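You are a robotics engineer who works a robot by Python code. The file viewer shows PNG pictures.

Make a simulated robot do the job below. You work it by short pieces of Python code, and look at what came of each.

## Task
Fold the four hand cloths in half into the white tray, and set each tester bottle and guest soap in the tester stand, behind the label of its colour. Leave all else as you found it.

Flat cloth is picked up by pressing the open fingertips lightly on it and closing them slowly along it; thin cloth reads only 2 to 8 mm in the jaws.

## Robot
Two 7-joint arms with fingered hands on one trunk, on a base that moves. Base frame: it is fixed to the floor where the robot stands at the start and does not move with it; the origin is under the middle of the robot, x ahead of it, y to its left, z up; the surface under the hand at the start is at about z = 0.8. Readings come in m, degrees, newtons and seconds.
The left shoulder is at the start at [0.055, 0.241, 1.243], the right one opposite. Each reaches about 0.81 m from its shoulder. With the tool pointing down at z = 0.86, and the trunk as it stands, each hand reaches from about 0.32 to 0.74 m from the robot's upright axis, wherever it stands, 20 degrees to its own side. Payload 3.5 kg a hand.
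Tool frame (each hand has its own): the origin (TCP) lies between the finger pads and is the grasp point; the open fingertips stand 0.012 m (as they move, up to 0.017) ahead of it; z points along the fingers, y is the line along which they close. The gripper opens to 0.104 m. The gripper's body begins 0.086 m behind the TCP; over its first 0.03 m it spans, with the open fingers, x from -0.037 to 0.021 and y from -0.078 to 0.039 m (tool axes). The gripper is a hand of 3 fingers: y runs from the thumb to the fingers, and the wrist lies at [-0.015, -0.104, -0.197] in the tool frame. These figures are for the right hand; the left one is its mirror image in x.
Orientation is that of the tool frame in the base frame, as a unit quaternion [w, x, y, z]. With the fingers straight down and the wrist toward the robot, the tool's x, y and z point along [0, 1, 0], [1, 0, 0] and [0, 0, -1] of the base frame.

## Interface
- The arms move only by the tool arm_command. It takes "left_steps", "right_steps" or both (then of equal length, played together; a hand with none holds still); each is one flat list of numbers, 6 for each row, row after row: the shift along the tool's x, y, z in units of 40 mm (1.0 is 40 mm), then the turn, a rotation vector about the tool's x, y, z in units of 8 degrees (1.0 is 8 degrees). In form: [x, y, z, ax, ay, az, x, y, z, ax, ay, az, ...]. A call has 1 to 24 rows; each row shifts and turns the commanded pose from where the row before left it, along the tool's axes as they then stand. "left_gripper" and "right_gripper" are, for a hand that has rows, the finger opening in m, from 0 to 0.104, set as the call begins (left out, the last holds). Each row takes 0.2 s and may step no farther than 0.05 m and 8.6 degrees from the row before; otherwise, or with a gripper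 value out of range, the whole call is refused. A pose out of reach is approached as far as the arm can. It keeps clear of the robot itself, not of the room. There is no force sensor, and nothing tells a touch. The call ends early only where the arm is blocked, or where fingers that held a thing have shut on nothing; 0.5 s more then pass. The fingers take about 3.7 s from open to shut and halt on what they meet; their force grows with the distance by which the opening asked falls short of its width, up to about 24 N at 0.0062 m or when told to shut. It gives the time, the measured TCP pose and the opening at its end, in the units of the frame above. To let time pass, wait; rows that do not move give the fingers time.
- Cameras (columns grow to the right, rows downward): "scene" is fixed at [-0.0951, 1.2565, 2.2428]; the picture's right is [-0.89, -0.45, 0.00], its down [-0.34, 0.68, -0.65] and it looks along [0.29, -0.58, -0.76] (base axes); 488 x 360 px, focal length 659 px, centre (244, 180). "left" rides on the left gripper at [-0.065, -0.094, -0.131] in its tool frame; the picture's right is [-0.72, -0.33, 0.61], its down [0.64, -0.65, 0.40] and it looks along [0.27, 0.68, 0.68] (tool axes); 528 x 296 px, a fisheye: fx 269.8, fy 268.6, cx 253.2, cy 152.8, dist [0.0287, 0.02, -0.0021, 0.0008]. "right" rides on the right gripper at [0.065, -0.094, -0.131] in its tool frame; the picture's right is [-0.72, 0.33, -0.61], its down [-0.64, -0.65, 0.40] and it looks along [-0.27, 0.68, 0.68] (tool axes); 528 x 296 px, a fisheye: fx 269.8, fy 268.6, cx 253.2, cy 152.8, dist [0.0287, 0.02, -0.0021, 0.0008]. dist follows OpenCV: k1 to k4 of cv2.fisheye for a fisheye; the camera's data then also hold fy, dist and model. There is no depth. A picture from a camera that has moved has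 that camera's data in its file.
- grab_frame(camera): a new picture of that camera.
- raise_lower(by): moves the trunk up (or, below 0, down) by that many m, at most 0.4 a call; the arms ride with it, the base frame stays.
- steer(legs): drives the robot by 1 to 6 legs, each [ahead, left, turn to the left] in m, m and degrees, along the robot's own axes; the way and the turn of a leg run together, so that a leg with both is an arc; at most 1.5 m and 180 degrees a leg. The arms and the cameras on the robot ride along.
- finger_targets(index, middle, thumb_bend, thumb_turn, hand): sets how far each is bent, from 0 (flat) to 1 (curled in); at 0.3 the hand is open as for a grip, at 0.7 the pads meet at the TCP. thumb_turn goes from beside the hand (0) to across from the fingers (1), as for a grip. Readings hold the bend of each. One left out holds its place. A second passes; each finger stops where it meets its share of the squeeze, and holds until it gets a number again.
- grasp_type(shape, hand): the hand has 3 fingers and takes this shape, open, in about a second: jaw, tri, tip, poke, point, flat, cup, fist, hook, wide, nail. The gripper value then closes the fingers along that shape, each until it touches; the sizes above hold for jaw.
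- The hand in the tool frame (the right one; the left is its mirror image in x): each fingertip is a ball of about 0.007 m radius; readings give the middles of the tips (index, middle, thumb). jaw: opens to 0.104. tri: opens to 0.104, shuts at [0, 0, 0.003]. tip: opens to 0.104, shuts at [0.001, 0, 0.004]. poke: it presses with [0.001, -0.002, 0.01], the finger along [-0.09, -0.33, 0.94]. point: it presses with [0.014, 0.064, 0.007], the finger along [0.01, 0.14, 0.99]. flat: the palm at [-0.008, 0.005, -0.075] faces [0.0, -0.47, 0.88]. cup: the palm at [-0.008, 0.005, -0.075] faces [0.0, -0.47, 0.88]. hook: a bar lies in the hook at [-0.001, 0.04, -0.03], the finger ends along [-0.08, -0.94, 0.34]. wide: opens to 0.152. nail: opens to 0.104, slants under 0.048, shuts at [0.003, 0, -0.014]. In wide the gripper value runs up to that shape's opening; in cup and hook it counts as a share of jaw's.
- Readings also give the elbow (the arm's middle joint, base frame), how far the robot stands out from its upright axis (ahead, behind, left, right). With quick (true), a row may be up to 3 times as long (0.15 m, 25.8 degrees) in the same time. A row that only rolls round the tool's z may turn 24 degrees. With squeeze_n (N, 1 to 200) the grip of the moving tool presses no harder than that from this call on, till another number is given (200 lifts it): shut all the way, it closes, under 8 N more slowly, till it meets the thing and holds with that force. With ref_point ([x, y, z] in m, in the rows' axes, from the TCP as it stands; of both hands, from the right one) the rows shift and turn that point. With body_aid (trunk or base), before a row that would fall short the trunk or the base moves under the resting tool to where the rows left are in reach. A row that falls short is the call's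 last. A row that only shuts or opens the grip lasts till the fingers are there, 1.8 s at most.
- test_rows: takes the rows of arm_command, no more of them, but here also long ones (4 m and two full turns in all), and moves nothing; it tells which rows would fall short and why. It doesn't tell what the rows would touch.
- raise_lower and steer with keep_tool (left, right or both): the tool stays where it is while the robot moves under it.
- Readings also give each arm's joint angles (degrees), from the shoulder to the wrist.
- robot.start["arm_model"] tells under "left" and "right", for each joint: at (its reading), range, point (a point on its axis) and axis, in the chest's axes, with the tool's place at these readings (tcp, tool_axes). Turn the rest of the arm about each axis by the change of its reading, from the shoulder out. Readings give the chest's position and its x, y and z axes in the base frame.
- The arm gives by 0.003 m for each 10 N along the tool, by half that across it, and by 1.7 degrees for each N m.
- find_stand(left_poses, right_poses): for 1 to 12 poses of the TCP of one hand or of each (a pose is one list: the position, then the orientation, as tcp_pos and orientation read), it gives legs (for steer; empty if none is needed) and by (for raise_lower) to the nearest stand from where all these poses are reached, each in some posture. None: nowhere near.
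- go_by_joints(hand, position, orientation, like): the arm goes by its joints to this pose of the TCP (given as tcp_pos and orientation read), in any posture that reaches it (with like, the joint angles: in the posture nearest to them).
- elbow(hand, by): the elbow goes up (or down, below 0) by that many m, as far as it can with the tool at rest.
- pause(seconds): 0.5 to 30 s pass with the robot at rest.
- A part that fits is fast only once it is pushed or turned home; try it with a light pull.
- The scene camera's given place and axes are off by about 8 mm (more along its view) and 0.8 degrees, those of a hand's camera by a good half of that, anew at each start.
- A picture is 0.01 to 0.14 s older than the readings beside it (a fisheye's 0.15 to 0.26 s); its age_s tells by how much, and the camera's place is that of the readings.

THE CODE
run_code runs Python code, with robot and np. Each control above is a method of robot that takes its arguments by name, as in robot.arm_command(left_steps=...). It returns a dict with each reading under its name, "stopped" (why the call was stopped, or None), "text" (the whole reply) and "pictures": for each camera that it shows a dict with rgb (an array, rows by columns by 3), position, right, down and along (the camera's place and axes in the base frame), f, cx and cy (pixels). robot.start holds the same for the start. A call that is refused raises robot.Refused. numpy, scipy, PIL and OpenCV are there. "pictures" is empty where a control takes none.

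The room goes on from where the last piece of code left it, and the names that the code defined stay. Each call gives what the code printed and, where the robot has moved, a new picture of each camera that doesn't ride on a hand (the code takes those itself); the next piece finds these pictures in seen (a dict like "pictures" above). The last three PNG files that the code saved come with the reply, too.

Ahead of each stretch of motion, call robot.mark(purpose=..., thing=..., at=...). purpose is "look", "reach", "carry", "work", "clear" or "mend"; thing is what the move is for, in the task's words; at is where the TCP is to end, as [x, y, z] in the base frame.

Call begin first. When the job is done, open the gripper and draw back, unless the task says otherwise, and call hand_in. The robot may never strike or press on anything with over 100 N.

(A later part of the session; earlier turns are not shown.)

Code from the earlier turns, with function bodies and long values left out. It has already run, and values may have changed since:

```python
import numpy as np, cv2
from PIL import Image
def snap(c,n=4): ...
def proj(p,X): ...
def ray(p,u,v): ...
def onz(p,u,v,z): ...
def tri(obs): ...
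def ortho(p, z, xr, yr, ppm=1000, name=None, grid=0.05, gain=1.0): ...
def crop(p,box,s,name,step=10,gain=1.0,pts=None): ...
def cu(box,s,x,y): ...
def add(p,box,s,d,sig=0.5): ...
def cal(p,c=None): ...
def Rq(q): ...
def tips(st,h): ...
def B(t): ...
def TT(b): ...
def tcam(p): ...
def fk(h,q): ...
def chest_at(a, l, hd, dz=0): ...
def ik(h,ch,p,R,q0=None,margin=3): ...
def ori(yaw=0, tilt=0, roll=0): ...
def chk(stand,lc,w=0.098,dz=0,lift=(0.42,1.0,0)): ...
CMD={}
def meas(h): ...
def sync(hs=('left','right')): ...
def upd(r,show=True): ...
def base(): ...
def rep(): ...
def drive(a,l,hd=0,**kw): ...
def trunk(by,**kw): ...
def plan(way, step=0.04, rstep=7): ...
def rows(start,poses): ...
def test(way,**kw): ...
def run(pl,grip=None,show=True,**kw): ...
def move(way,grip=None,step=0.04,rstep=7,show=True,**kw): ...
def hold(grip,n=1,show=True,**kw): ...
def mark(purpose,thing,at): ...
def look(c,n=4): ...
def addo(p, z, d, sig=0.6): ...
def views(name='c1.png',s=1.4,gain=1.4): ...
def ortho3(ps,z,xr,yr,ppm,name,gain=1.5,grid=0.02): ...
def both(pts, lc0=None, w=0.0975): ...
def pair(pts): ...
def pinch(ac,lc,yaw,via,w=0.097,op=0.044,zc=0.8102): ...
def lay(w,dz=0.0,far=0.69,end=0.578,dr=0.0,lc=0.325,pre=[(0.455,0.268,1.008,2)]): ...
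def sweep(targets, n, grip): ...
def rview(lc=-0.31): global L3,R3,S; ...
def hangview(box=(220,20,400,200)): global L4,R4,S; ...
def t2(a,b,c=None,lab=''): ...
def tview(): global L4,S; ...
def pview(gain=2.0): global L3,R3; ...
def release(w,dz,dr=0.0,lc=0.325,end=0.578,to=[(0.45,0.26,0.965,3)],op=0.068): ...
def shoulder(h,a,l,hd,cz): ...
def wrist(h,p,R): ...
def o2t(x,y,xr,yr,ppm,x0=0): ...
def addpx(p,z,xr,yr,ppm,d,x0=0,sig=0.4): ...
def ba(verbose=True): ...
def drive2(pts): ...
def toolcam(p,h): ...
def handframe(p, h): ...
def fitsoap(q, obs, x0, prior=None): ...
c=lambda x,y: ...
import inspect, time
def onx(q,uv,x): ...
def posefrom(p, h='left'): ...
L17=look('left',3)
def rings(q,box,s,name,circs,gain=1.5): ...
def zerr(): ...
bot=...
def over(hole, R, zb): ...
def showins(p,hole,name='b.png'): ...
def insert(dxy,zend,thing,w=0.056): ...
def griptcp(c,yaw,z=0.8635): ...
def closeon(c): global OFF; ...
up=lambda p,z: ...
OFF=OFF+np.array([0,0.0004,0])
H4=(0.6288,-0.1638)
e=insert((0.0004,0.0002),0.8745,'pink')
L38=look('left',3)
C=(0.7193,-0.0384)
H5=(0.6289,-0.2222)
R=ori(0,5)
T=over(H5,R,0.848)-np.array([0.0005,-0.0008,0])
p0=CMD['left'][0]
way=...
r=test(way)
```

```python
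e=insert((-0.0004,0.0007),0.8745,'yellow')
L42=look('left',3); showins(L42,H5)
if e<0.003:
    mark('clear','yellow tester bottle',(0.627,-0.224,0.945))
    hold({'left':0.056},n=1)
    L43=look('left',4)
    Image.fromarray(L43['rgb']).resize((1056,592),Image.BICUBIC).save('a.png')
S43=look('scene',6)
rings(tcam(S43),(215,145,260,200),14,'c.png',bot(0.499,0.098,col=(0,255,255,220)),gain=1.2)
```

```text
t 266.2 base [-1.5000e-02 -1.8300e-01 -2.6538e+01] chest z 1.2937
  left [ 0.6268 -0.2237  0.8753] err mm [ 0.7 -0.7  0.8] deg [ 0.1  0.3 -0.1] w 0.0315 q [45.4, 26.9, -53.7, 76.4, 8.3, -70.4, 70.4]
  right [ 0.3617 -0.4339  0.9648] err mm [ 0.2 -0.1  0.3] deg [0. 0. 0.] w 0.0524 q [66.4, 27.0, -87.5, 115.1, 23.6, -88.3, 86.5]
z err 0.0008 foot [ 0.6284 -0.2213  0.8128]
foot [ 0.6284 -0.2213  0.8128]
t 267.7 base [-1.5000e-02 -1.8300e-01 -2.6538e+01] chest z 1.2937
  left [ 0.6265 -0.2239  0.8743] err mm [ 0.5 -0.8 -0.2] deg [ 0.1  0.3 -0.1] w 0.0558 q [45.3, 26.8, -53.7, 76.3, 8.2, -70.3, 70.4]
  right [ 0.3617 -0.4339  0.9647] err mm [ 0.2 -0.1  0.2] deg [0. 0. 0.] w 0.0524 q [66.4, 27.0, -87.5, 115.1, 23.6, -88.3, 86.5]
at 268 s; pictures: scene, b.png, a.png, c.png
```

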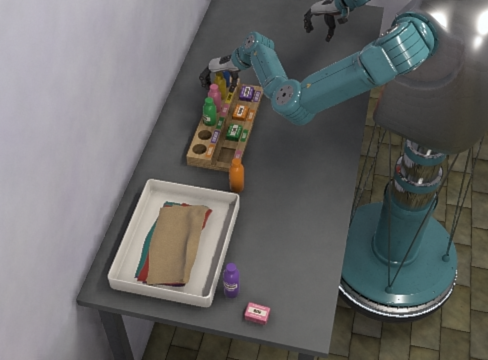

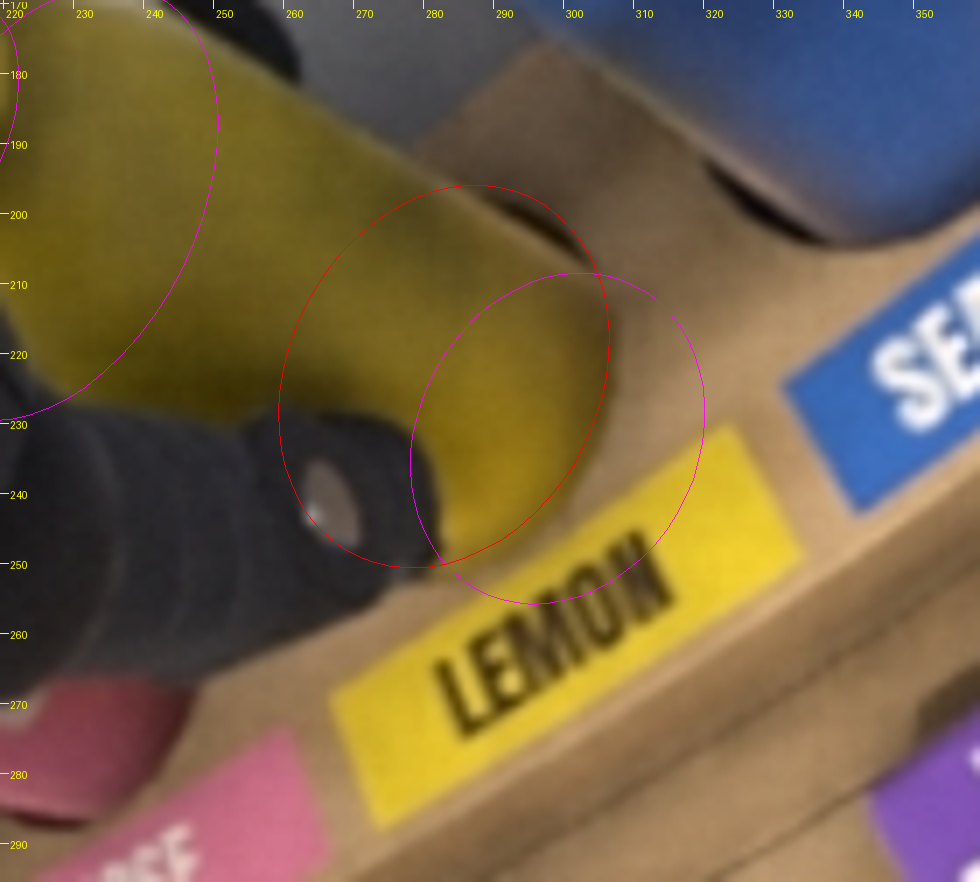

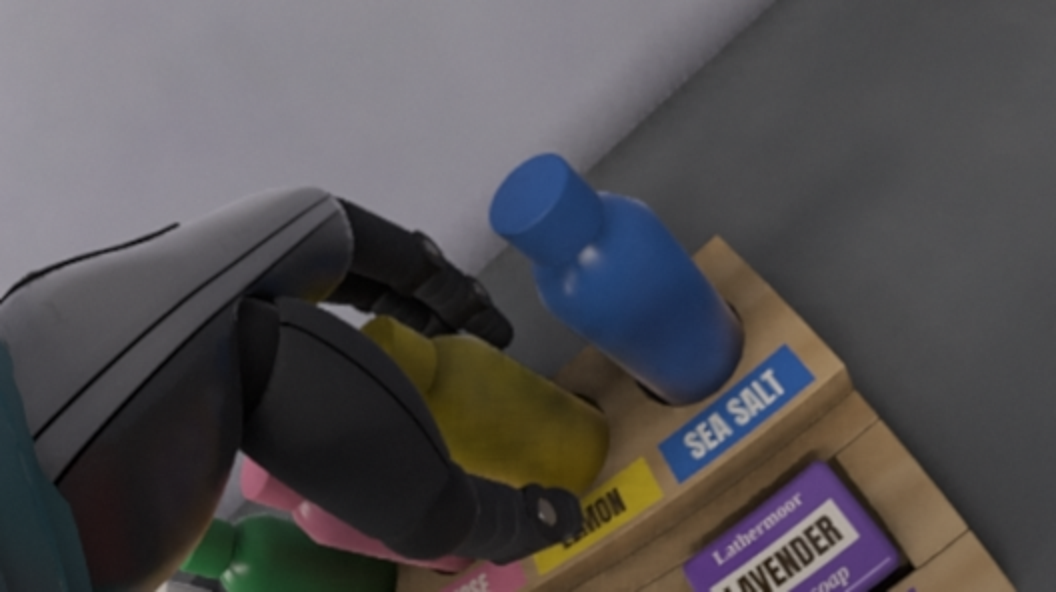

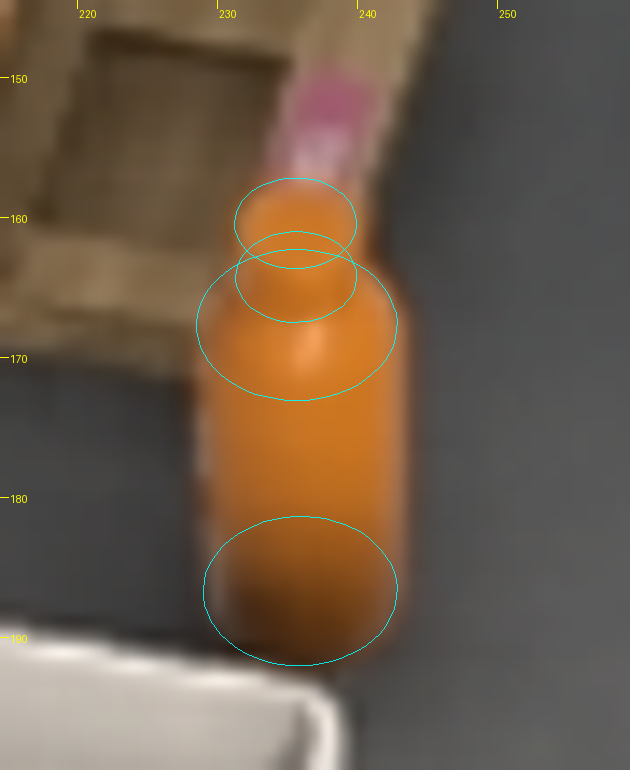

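```python
C=(0.498,0.099); R=ori(0,5); T=griptcp(C,0); p0=CMD['left'][0]
way={'left':[(up(p0,0.912),R,0.02),(up(p0+[-0.004,0.006,0],0.948),R,0.02),((0.575,-0.10,0.96),R,0.045),((0.508,0.07,0.953),R,0.045),(up(T,0.934),R,0.018)]}
r=test({'left':way['left']+[(T,R,0.018)]})
if 'short' not in r['text']:
    mark('reach','orange tester bottle',T)
    move(way,{'left':0.06})
    L44=look('left',4)
    Image.fromarray(L44['rgb']).resize((1056,592),Image.BICUBIC).save('a.png')
    rings(tcam(L44),(235,180,365,290),8,'b.png',bot(*C,col=(0,255,255,220)))
```

```text
19 rows: every row is in reach
left fingertips at the last pose, as now bent (base frame): [[0.495, 0.215, 0.863], [0.49, 0.232, 0.863], [0.424, 0.204, 0.858]]
t 271.2 base [-1.5000e-02 -1.8300e-01 -2.6538e+01] chest z 1.294
  left [0.4965 0.0973 0.9343] err mm [ 0.2 -0.6  0.3] deg [ 0.1  0.3 -0.1] w 0.0598 q [7.2, 101.0, -52.6, 126.2, 4.8, -44.5, 112.6]
  right [ 0.3617 -0.4339  0.9647] err mm [ 0.2 -0.1  0.2] deg [0. 0. 0.] w 0.0524 q [66.3, 27.0, -87.5, 115.1, 23.5, -88.2, 86.5]
at 271 s; pictures: scene, a.png, b.png
```

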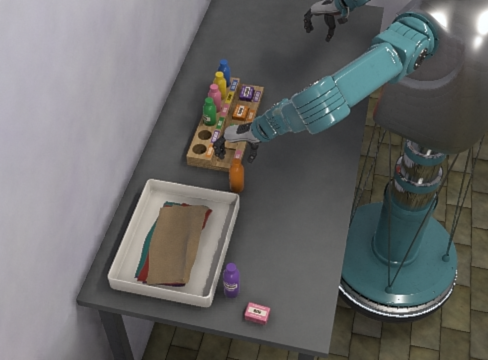

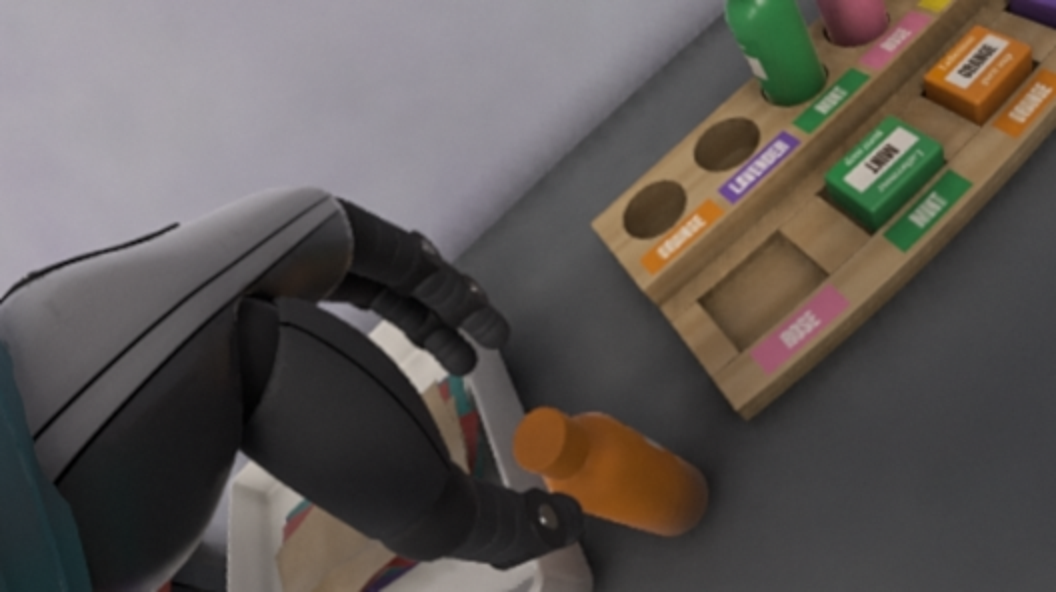

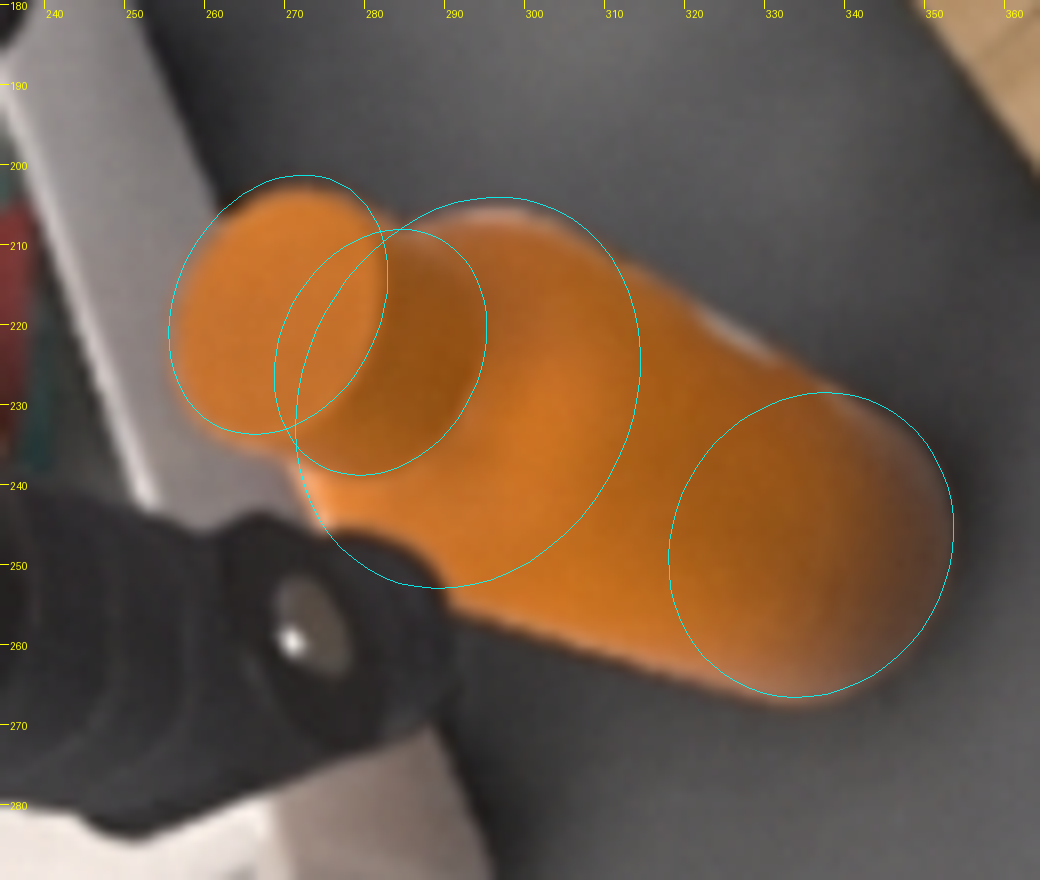

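```python
C=(0.4975,0.0995); T=griptcp(C,0)
move({'left':[(T,R,0.018)]},show=False)
L45=closeon(C)
```

```text
t 274.1 base [-1.5000e-02 -1.8300e-01 -2.6538e+01] chest z 1.294
  left [0.4958 0.0968 0.864 ] err mm [-0.  -1.6  0.5] deg [ 0.2  0.2 -0.1] w 0.0329 q [5.1, 88.1, -54.6, 116.0, -3.3, -44.8, 112.0]
  right [ 0.3617 -0.4339  0.9647] err mm [ 0.2 -0.1  0.2] deg [0. 0. 0.] w 0.0524 q [66.4, 27.0, -87.5, 115.1, 23.5, -88.2, 86.5]
[[-0.0061, 0.0221, 0.004], [0.0108, 0.0215, 0.0044], [0.0004, -0.0248, 0.003]]
OFF [ 0.0024 -0.0035  0.0629]
at 274 s; pictures: scene, b.png
```

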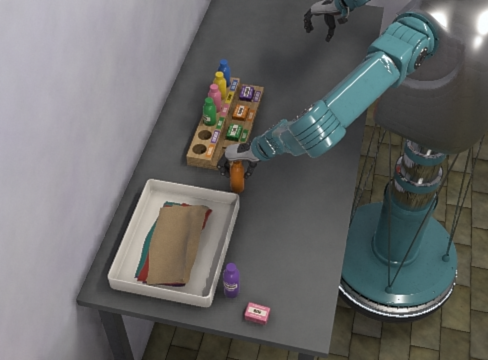

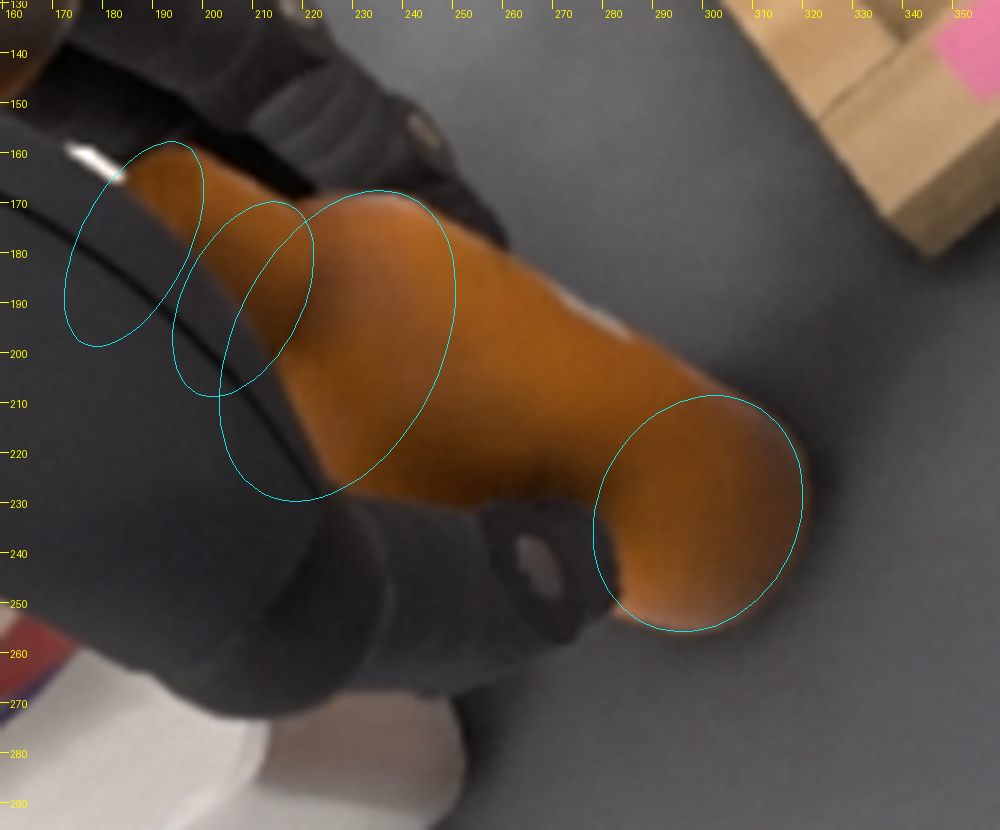

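```python
OFF=OFF+np.array([-0.0004,0,0])
H1=(0.6285,0.011); R=ori(0,5); T=over(H1,R,0.848)-np.array([0.0005,-0.0009,0]); p0=CMD['left'][0]
mark('carry','orange tester bottle',(T[0],T[1],0.876))
way={'left':[(up(p0,0.893),R,0.016),((0.53,0.08,0.922),R,0.028),(up(T+[-0.014,0.008,0],0.923),R,0.035),(T,R,0.01)]}
r=test(way)
if 'short' not in r['text']:
    move(way,show=False); upd(robot.pause(seconds=0.5))
    L46=look('left',5)
    showins(L46,H1)
```

```text
10 rows: every row is in reach
left fingertips at the last pose, as now bent (base frame): [[0.629, 0.158, 0.909], [0.625, 0.174, 0.909], [0.582, 0.152, 0.906]]
t 276.9 base [-1.5000e-02 -1.8300e-01 -2.6538e+01] chest z 1.293
  left [0.6263 0.0085 0.9115] err mm [ 0.3 -1.4  0.5] deg [ 0.1  0.3 -0.1] w 0.0323 q [28.1, 66.3, -43.9, 99.1, 25.8, -55.4, 68.4]
  right [ 0.3617 -0.4339  0.9647] err mm [ 0.2 -0.1  0.2] deg [0. 0. 0.] w 0.0524 q [66.5, 27.1, -87.4, 115.2, 23.7, -88.4, 86.5]
foot [0.6281 0.0106 0.8485]
at 277 s; pictures: scene, b.png
```

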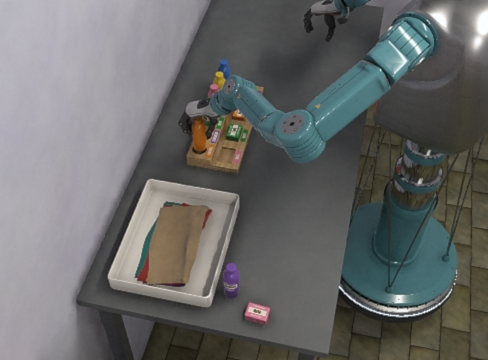

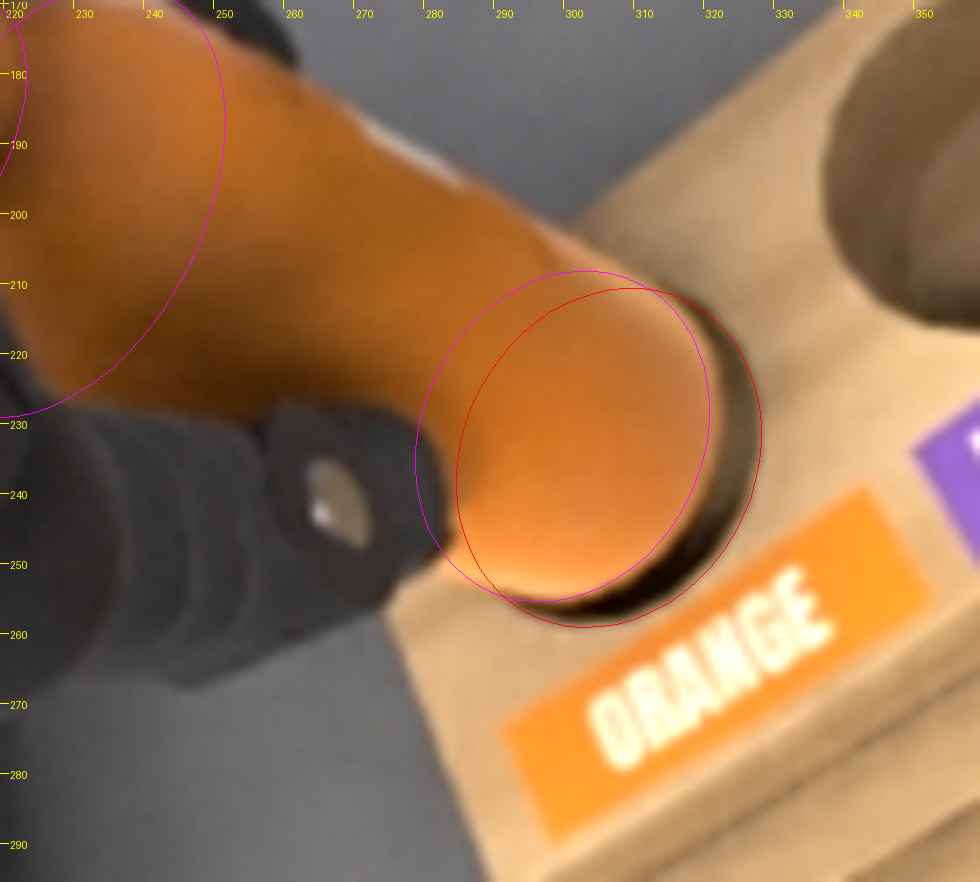

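```python
e=insert((0.0009,0.0007),0.8755,'orange')
L47=look('left',3); showins(L47,H1)
if e<0.0035:
    mark('clear','orange tester bottle',(0.627,0.009,0.945))
    hold({'left':0.056},n=1)
    L48=look('left',4)
    Image.fromarray(L48['rgb']).resize((1056,592),Image.BICUBIC).save('a.png')
S48=look('scene',8)
rings(tcam(S48),(210,250,285,335),10,'c.png',bot(0.4326,0.4265,col=(0,255,255,220)),gain=1.2)
```

```text
t 278.6 base [-1.5000e-02 -1.8300e-01 -2.6538e+01] chest z 1.293
  left [0.6274 0.0095 0.8761] err mm [ 0.5 -1.1  0.6] deg [ 0.1  0.1 -0.3] w 0.0323 q [26.2, 62.7, -44.7, 93.8, 21.8, -51.4, 69.2]
  right [ 0.3617 -0.4338  0.9647] err mm [ 0.2 -0.   0.2] deg [0. 0. 0.] w 0.0524 q [66.5, 27.0, -87.4, 115.2, 23.7, -88.4, 86.5]
z err 0.0006 foot [0.6293 0.0116 0.8131]
foot [0.6293 0.0116 0.8131]
t 280.0 base [-1.5000e-02 -1.8300e-01 -2.6538e+01] chest z 1.293
  left [0.6271 0.0098 0.8763] err mm [ 0.2 -0.8  0.8] deg [ 0.2  0.2 -0.1] w 0.0541 q [26.2, 62.7, -44.7, 93.9, 21.9, -51.5, 69.2]
  right [ 0.3617 -0.4339  0.9647] err mm [ 0.2 -0.1  0.2] deg [0. 0. 0.] w 0.0524 q [66.5, 27.1, -87.4, 115.2, 23.7, -88.4, 86.5]
at 280 s; pictures: scene, b.png, a.png, c.png
```

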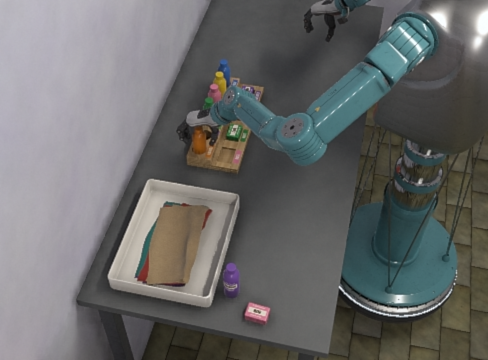

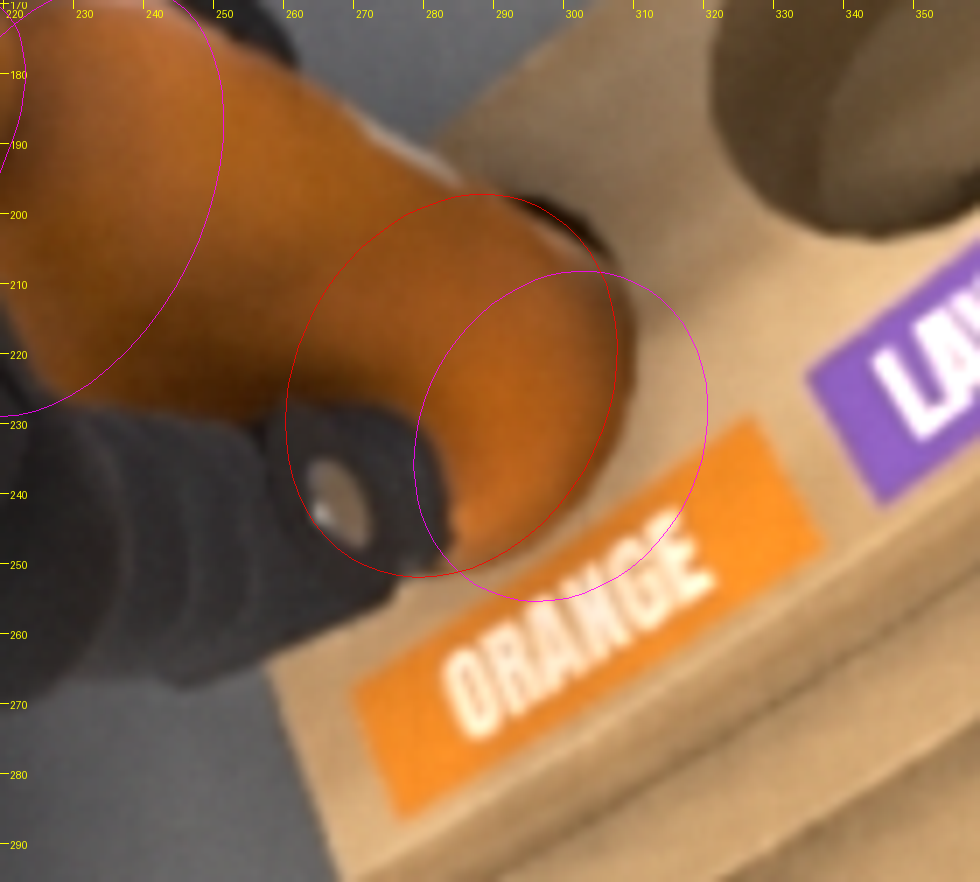

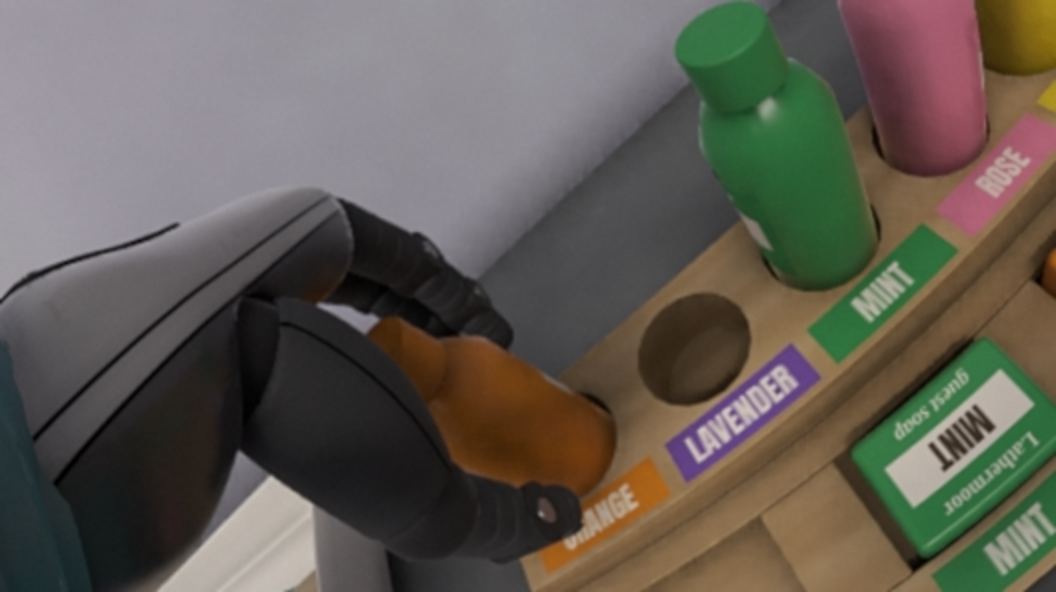

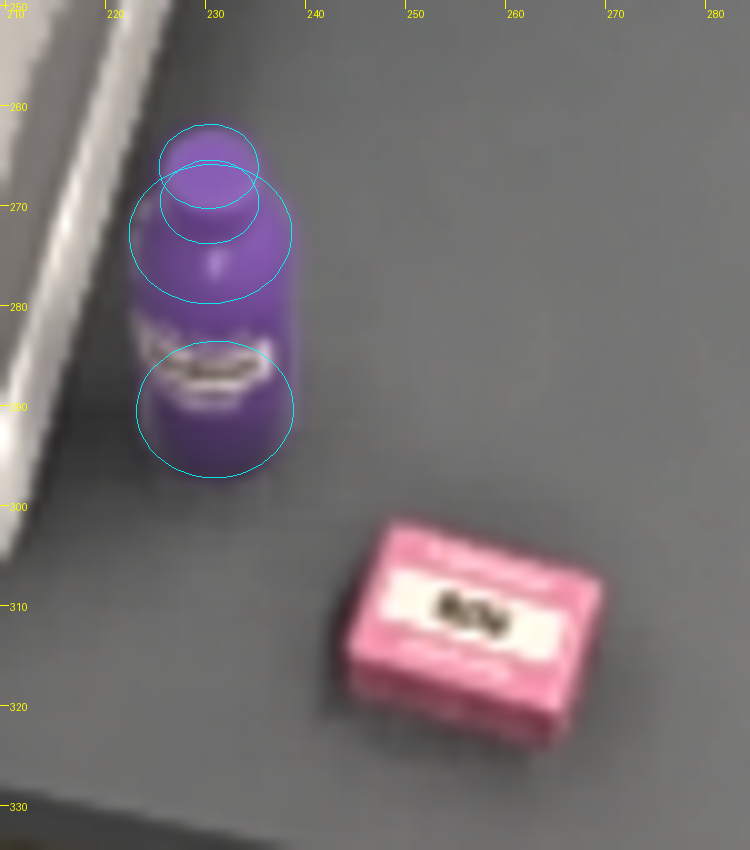

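```python
C=(0.432,0.4265); R=ori(65,5); T=griptcp(C,65); p0=CMD['left'][0]
way={'left':[(up(p0,0.912),ori(0,5),0.02),(up(p0+[-0.003,0.008,0],0.948),ori(2,5),0.02),((0.555,0.22,0.958),ori(32,5),0.045),((0.447,0.405,0.952),ori(61,5),0.045),(up(T,0.934),R,0.016)]}
r=test({'left':way['left']+[(T,R,0.018)]})
if 'short' not in r['text']:
    mark('reach','purple tester bottle',T)
    move(way,{'left':0.06})
    L49=look('left',4)
    Image.fromarray(L49['rgb']).resize((1056,592),Image.BICUBIC).save('a.png')
    rings(tcam(L49),(235,180,365,290),8,'b.png',bot(*C,col=(0,255,255,220)))
```

```text
22 rows: every row is in reach
left fingertips at the last pose, as now bent (base frame): [[0.332, 0.549, 0.863], [0.315, 0.552, 0.863], [0.312, 0.481, 0.858]]
t 284.1 base [-1.4000e-02 -1.8300e-01 -2.6538e+01] chest z 1.2931
  left [0.4332 0.4241 0.9345] err mm [ 0.5 -1.3  0.5] deg [-0.1 -0.1 -0.1] w 0.0585 q [16.6, 111.0, -83.4, 98.0, 30.0, -34.1, 144.4]
  right [ 0.3616 -0.4339  0.9648] err mm [ 0.1 -0.1  0.3] deg [0. 0. 0.] w 0.0524 q [66.5, 27.1, -87.4, 115.2, 23.7, -88.4, 86.5]
at 284 s; pictures: scene, a.png, b.png
```

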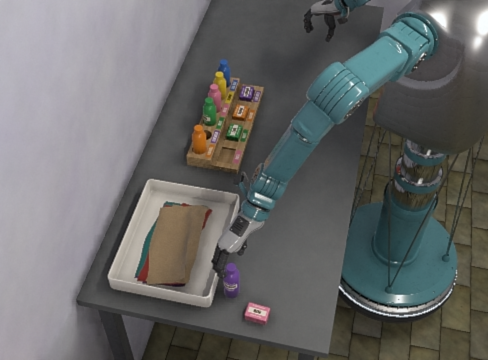

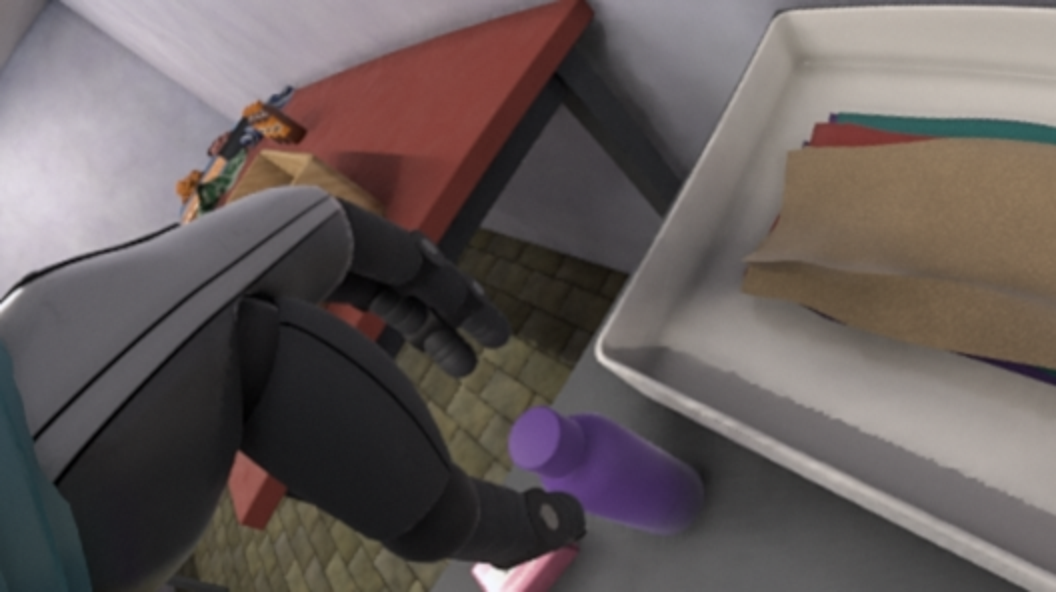

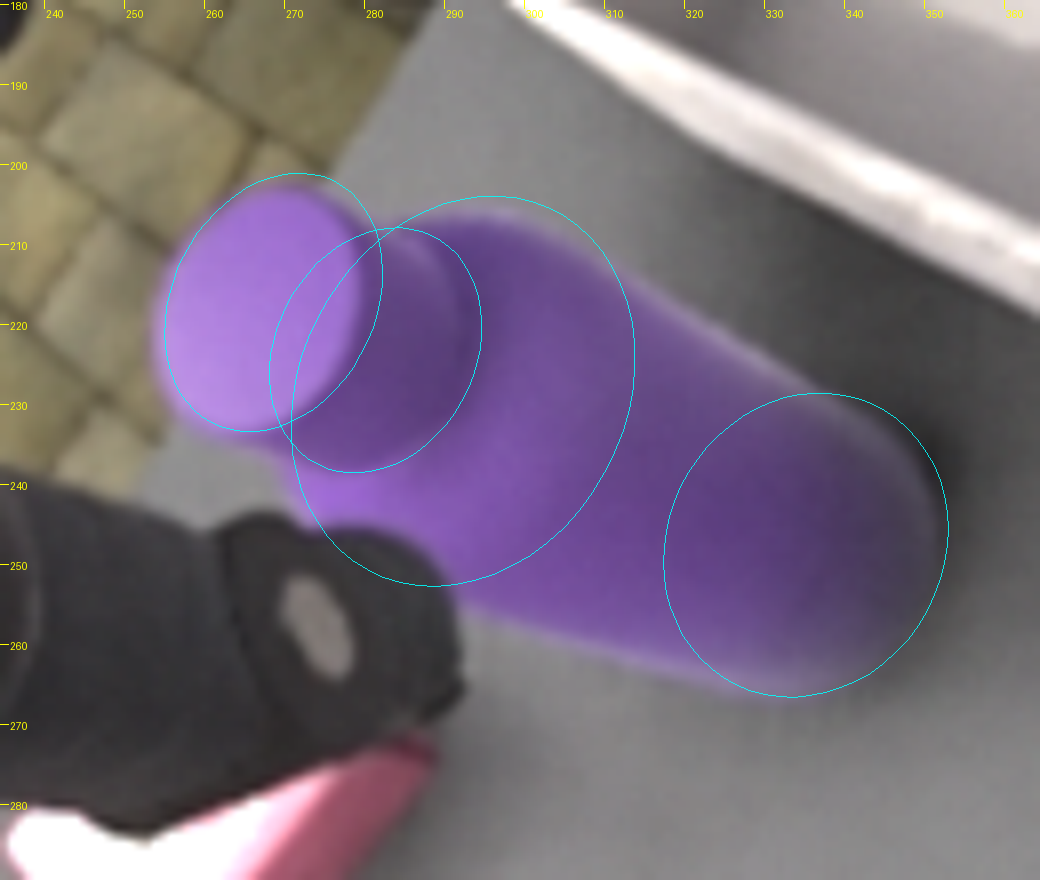

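```python
C=(0.4308,0.4270); T=griptcp(C,65)+np.array([0,0.0005,-0.0004])
move({'left':[(T,R,0.018)]},show=False)
L50=closeon(C)
Image.fromarray(L50['rgb']).resize((1056,592),Image.BICUBIC).save('a.png')
```

```text
t 286.9 base [-1.5000e-02 -1.8300e-01 -2.6538e+01] chest z 1.293
  left [0.4321 0.425  0.8639] err mm [ 0.6 -1.4  0.8] deg [-0.   0.  -0.1] w 0.031 q [17.6, 98.7, -87.3, 88.1, 23.4, -34.8, 150.6]
  right [ 0.3617 -0.4338  0.9647] err mm [ 0.2 -0.   0.2] deg [0. 0. 0.] w 0.0524 q [66.5, 27.0, -87.4, 115.2, 23.6, -88.4, 86.5]
[[-0.0058, 0.0207, 0.0044], [0.0108, 0.022, 0.0048], [0.0, -0.0253, 0.0032]]
OFF [ 0.002  -0.0042  0.0628]
at 287 s; pictures: scene, b.png, a.png
```

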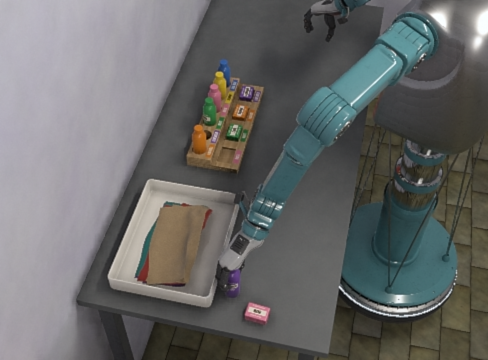

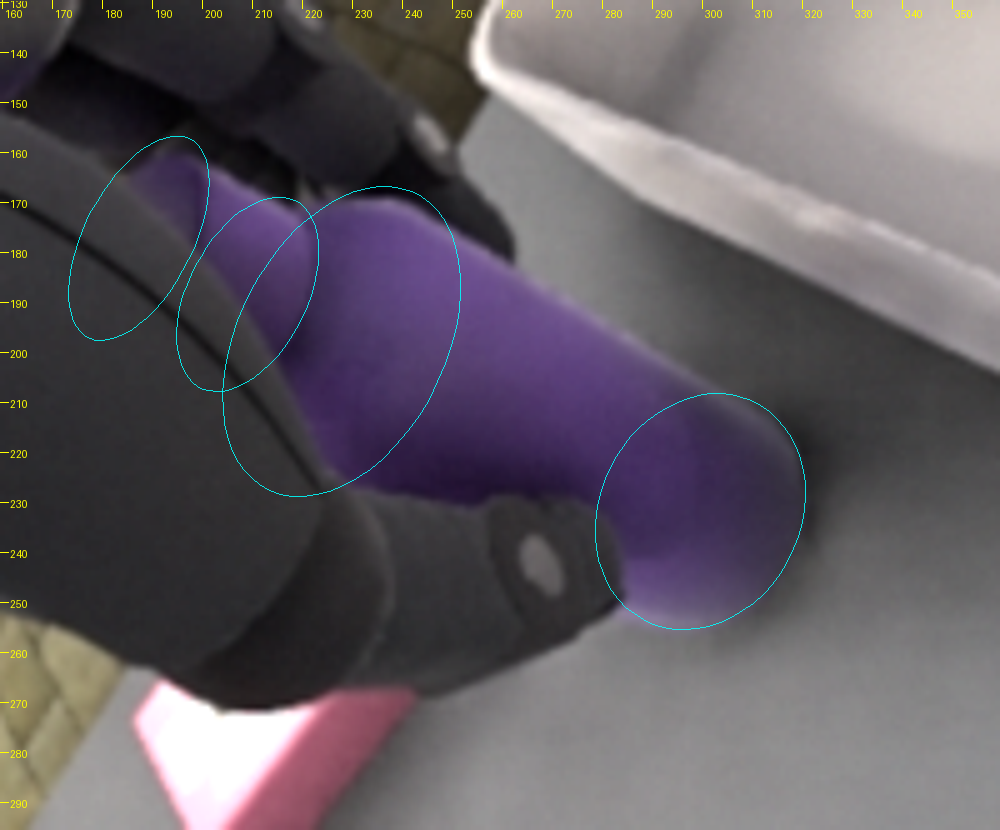

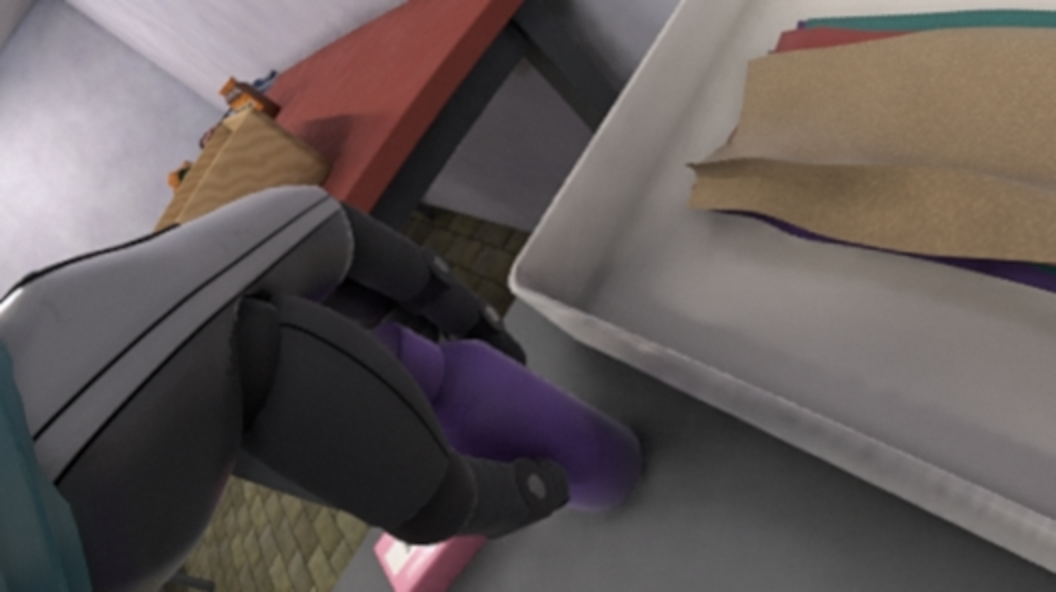

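```python
H2=(0.6287,-0.0475); R=ori(0,5); T=over(H2,R,0.848)-np.array([0.0005,-0.0009,0]); p0=CMD['left'][0]
mark('carry','purple tester bottle',(T[0],T[1],0.876))
way={'left':[(up(p0,0.895),ori(65,5),0.016),((0.437,0.385,0.928),ori(60,5),0.028),((0.468,0.17,0.932),ori(30,5),0.045),((0.525,-0.02,0.928),ori(4,5),0.042),((0.572,T[1],0.925),R,0.03),(up(T+[-0.01,0,0],0.921),R,0.024),(T,R,0.008)]}
r=test(way)
if 'short' not in r['text']:
    move(way,show=False); upd(robot.pause(seconds=0.5))
    L51=look('left',5)
    showins(L51,H2)
    P_,R_=meas('left'); f=P_+R_@OFF
    rings(tcam(L51),(160,130,360,296),5,'a.png',bot(*f,col=(0,255,255,220)))
```

```text
20 rows: every row is in reach
left fingertips at the last pose, as now bent (base frame): [[0.642, 0.101, 0.909], [0.639, 0.118, 0.909], [0.596, 0.096, 0.906]]
STOPPED: stopped in row 14 (left hand): the held thing left the tool; the commanded pose is now the measured one
time_s: 290.1
left_tcp_pos: [0.4959, 0.1256, 0.9294]
left_orientation: [0.023, 0.554, 0.832, 0.037]
left_gripper_width: 0.0067
left_shape: jaw
left_bend: [0.68, 0.67, 0.67, 1.0]
left_fingertips: [[-0.0067, 0.0088, 0.0041], [0.0112, 0.0105, 0.0035], [0.0008, -0.0123, 0.0034]]
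left_joint angles: [28.9, 77.2, -58.5, 126.8, 15.8, -74.2, 99.1]
left_elbow: [0.239, 0.314, 1.216]
right_tcp_pos: [0.4549, -0.3346, 0.9648]
right_orientation: [0.02, 0.774, 0.632, 0.018]
right_gripper_width: 0.0524
right_shape: jaw
right_bend: [0.49, 0.49, 0.5, 1.0]
right_fingertips: [[0.0055, 0.0344, 0.0046], [-0.0115, 0.0352, 0.0036], [-0.0002, -0.0351, 0.0028]]
right_joint angles: [66.5, 27.0, -87.4, 115.2, 23.6, -88.4, 86.5]
right_elbow: [0.241, -0.589, 1.163]
left joints allow a turn about the tool's z of: [50.0, -90.0]
trunk travel left (down, up): [-0.387, 0.367]
robot x, y, heading: [0.0296, -0.1811, -12.7]
stands out: [0.51, 0.24, 0.6, 0.41]
chest position: [0.0535, -0.187, 1.2931]
chest axes: [[0.9739, -0.2163, -0.0683], [0.2168, 0.9762, 0.0], [0.0667, -0.0148, 0.9977]]
stopped in row 14 (left hand): the held thing left the tool; the commanded pose is now the measured one
t 290.1 base [-1.5000e-02 -1.8300e-01 -2.6538e+01] chest z 1.2931
  left [0.5115 0.0033 0.9294] err mm [-115.3   51.9   18.5] deg [0.2 0.  8.9] w 0.0067 q [28.9, 77.2, -58.5, 126.8, 15.8, -74.2, 99.1]
  right [ 0.3617 -0.4337  0.9648] err mm [0.1 0.1 0.3] deg [0. 0. 0.] w 0.0524 q [66.5, 27.0, -87.4, 115.2, 23.6, -88.4, 86.5]
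Traceback (most recent call last):
  File "code138", line 6, in <module>
    move(way,show=False); upd(robot.pause(seconds=0.5))
    ~~~~^^^^^^^^^^^^^^^^
  File "code10", line 68, in move
    def move(way,grip=None,step=0.04,rstep=7,show=True,**kw): return run(plan(way,step,rstep),grip,show,**kw)
                                                                     ~~~^^^^^^^^^^^^^^^^^^^^^^^^^^^^^^^^^^^^^
  File "code10", line 65, in run
    if r.get('stopped'): print(r['text']); rep(); sync(list(pl)); raise RuntimeError('stopped')
                                                                  ^^^^^^^^^^^^^^^^^^^^^^^^^^^^^
RuntimeError: stopped
at 290 s; pictures: scene
```

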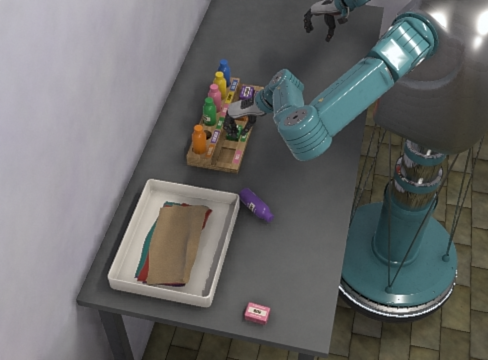

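```python
S52=look('scene',8); L52=look('left',4); R52=look('right',4)
Image.fromarray(np.hstack([np.array(crop(p,(200,160,300,250),6,None,gain=1.3)) for p in (S48,S52)])).save('a.png')
Image.fromarray(np.vstack([L52['rgb'],R52['rgb']])).resize((1056,1184),Image.BICUBIC).save('b.png')
ortho(tcam(S52),0.820,(0.28,0.58),(0.0,0.32),2500,'c.png',grid=0.02,gain=1.4)
```

```text
at 290 s; pictures: a.png, b.png, c.png
```

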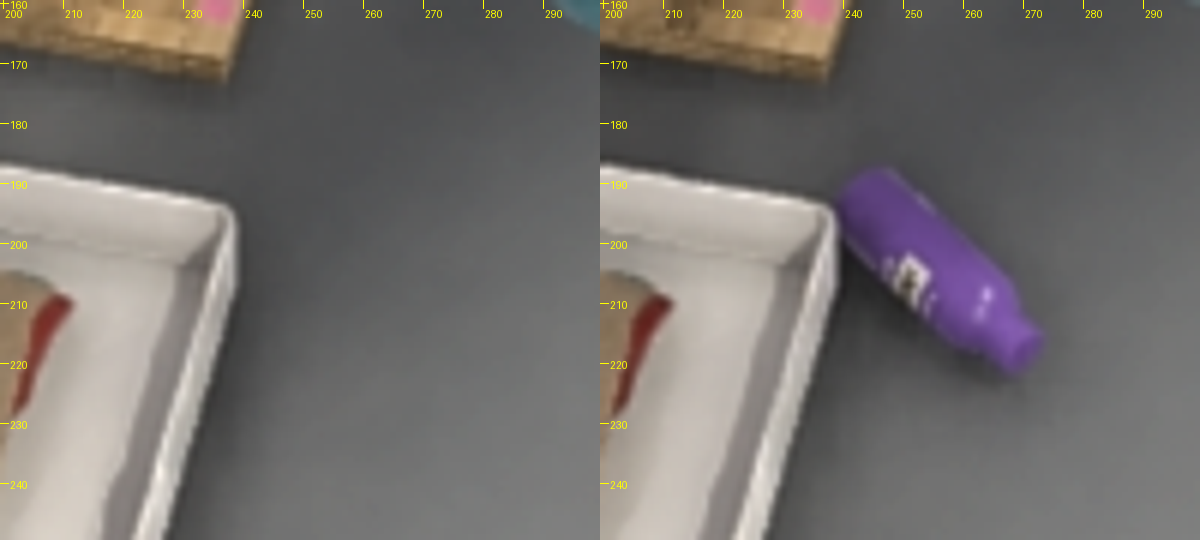

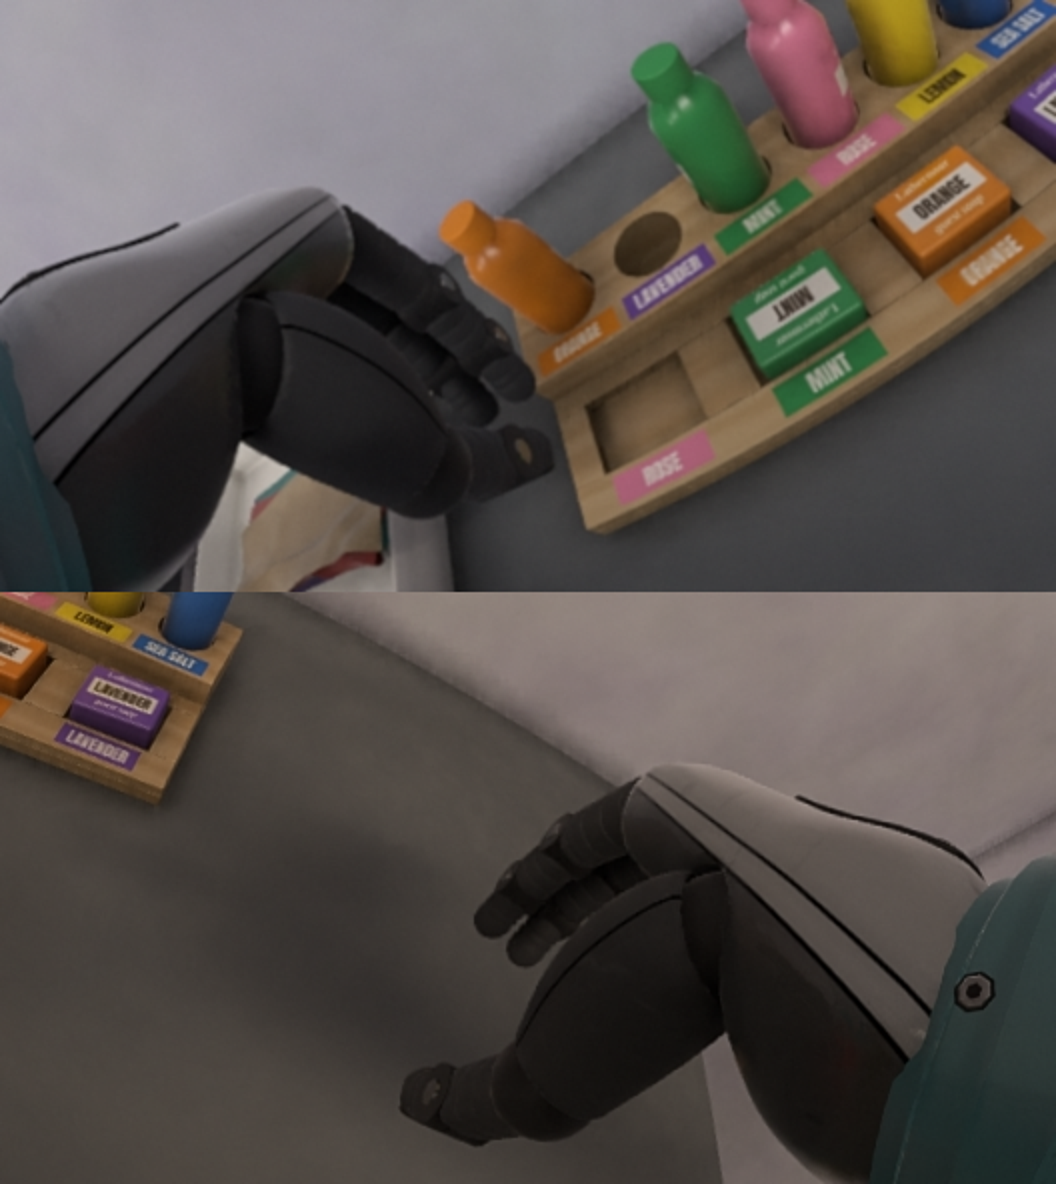

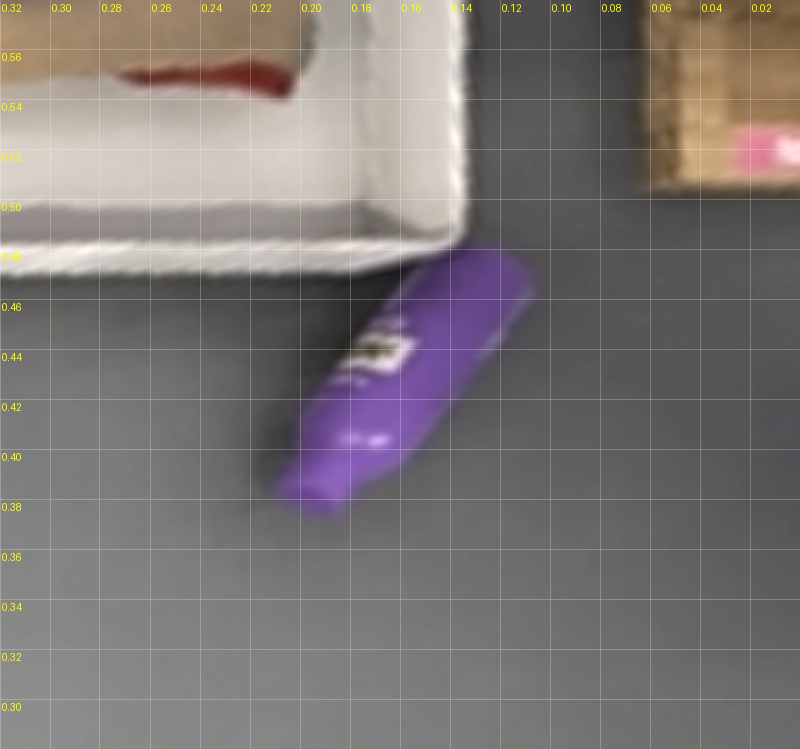

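```python
def botax(foot,u,col=(0,255,255,220)):
    u=np.array(u,float); u/=np.linalg.norm(u); foot=np.array(foot,float)
    e1=np.cross(u,[0.3,0.2,1]) if abs(u[2])<0.9 else np.cross(u,[1,0,0]); e1/=np.linalg.norm(e1); Rr=np.stack([e1,np.cross(u,e1),u],1)
    return [(foot+u*s,r,col,Rr) for s,r in ((0.1135,0.0117),(0.098,0.0117),(0.084,0.0195),(0.003,0.0195))]
az=np.radians(143); U=np.array([np.cos(az),np.sin(az),0]); F=np.array([0.472,0.128,0.8205])
rings(tcam(S52),(228,178,284,230),16,'a.png',botax(F,U),gain=1.4)
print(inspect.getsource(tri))
print('rim corner',tri([(tcam(L49),(299,175)),(tcam(L50),(255,140))]) if True else '')
for j in robot.start['arm_model']['left']['joints'] if 'joints' in robot.start['arm_model']['left'] else []: print(j)
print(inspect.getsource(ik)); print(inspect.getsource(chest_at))
```

```text
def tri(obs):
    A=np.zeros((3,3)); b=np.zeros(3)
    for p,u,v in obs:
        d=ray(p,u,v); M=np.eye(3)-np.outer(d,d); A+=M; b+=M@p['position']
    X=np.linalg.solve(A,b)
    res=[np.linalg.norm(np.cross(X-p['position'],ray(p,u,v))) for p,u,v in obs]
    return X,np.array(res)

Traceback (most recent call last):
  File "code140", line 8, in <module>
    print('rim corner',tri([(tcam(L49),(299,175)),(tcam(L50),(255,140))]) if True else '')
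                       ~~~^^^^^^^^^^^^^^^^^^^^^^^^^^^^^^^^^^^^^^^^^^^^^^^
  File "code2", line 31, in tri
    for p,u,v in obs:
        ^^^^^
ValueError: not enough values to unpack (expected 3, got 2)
at 290 s; pictures: a.png
```

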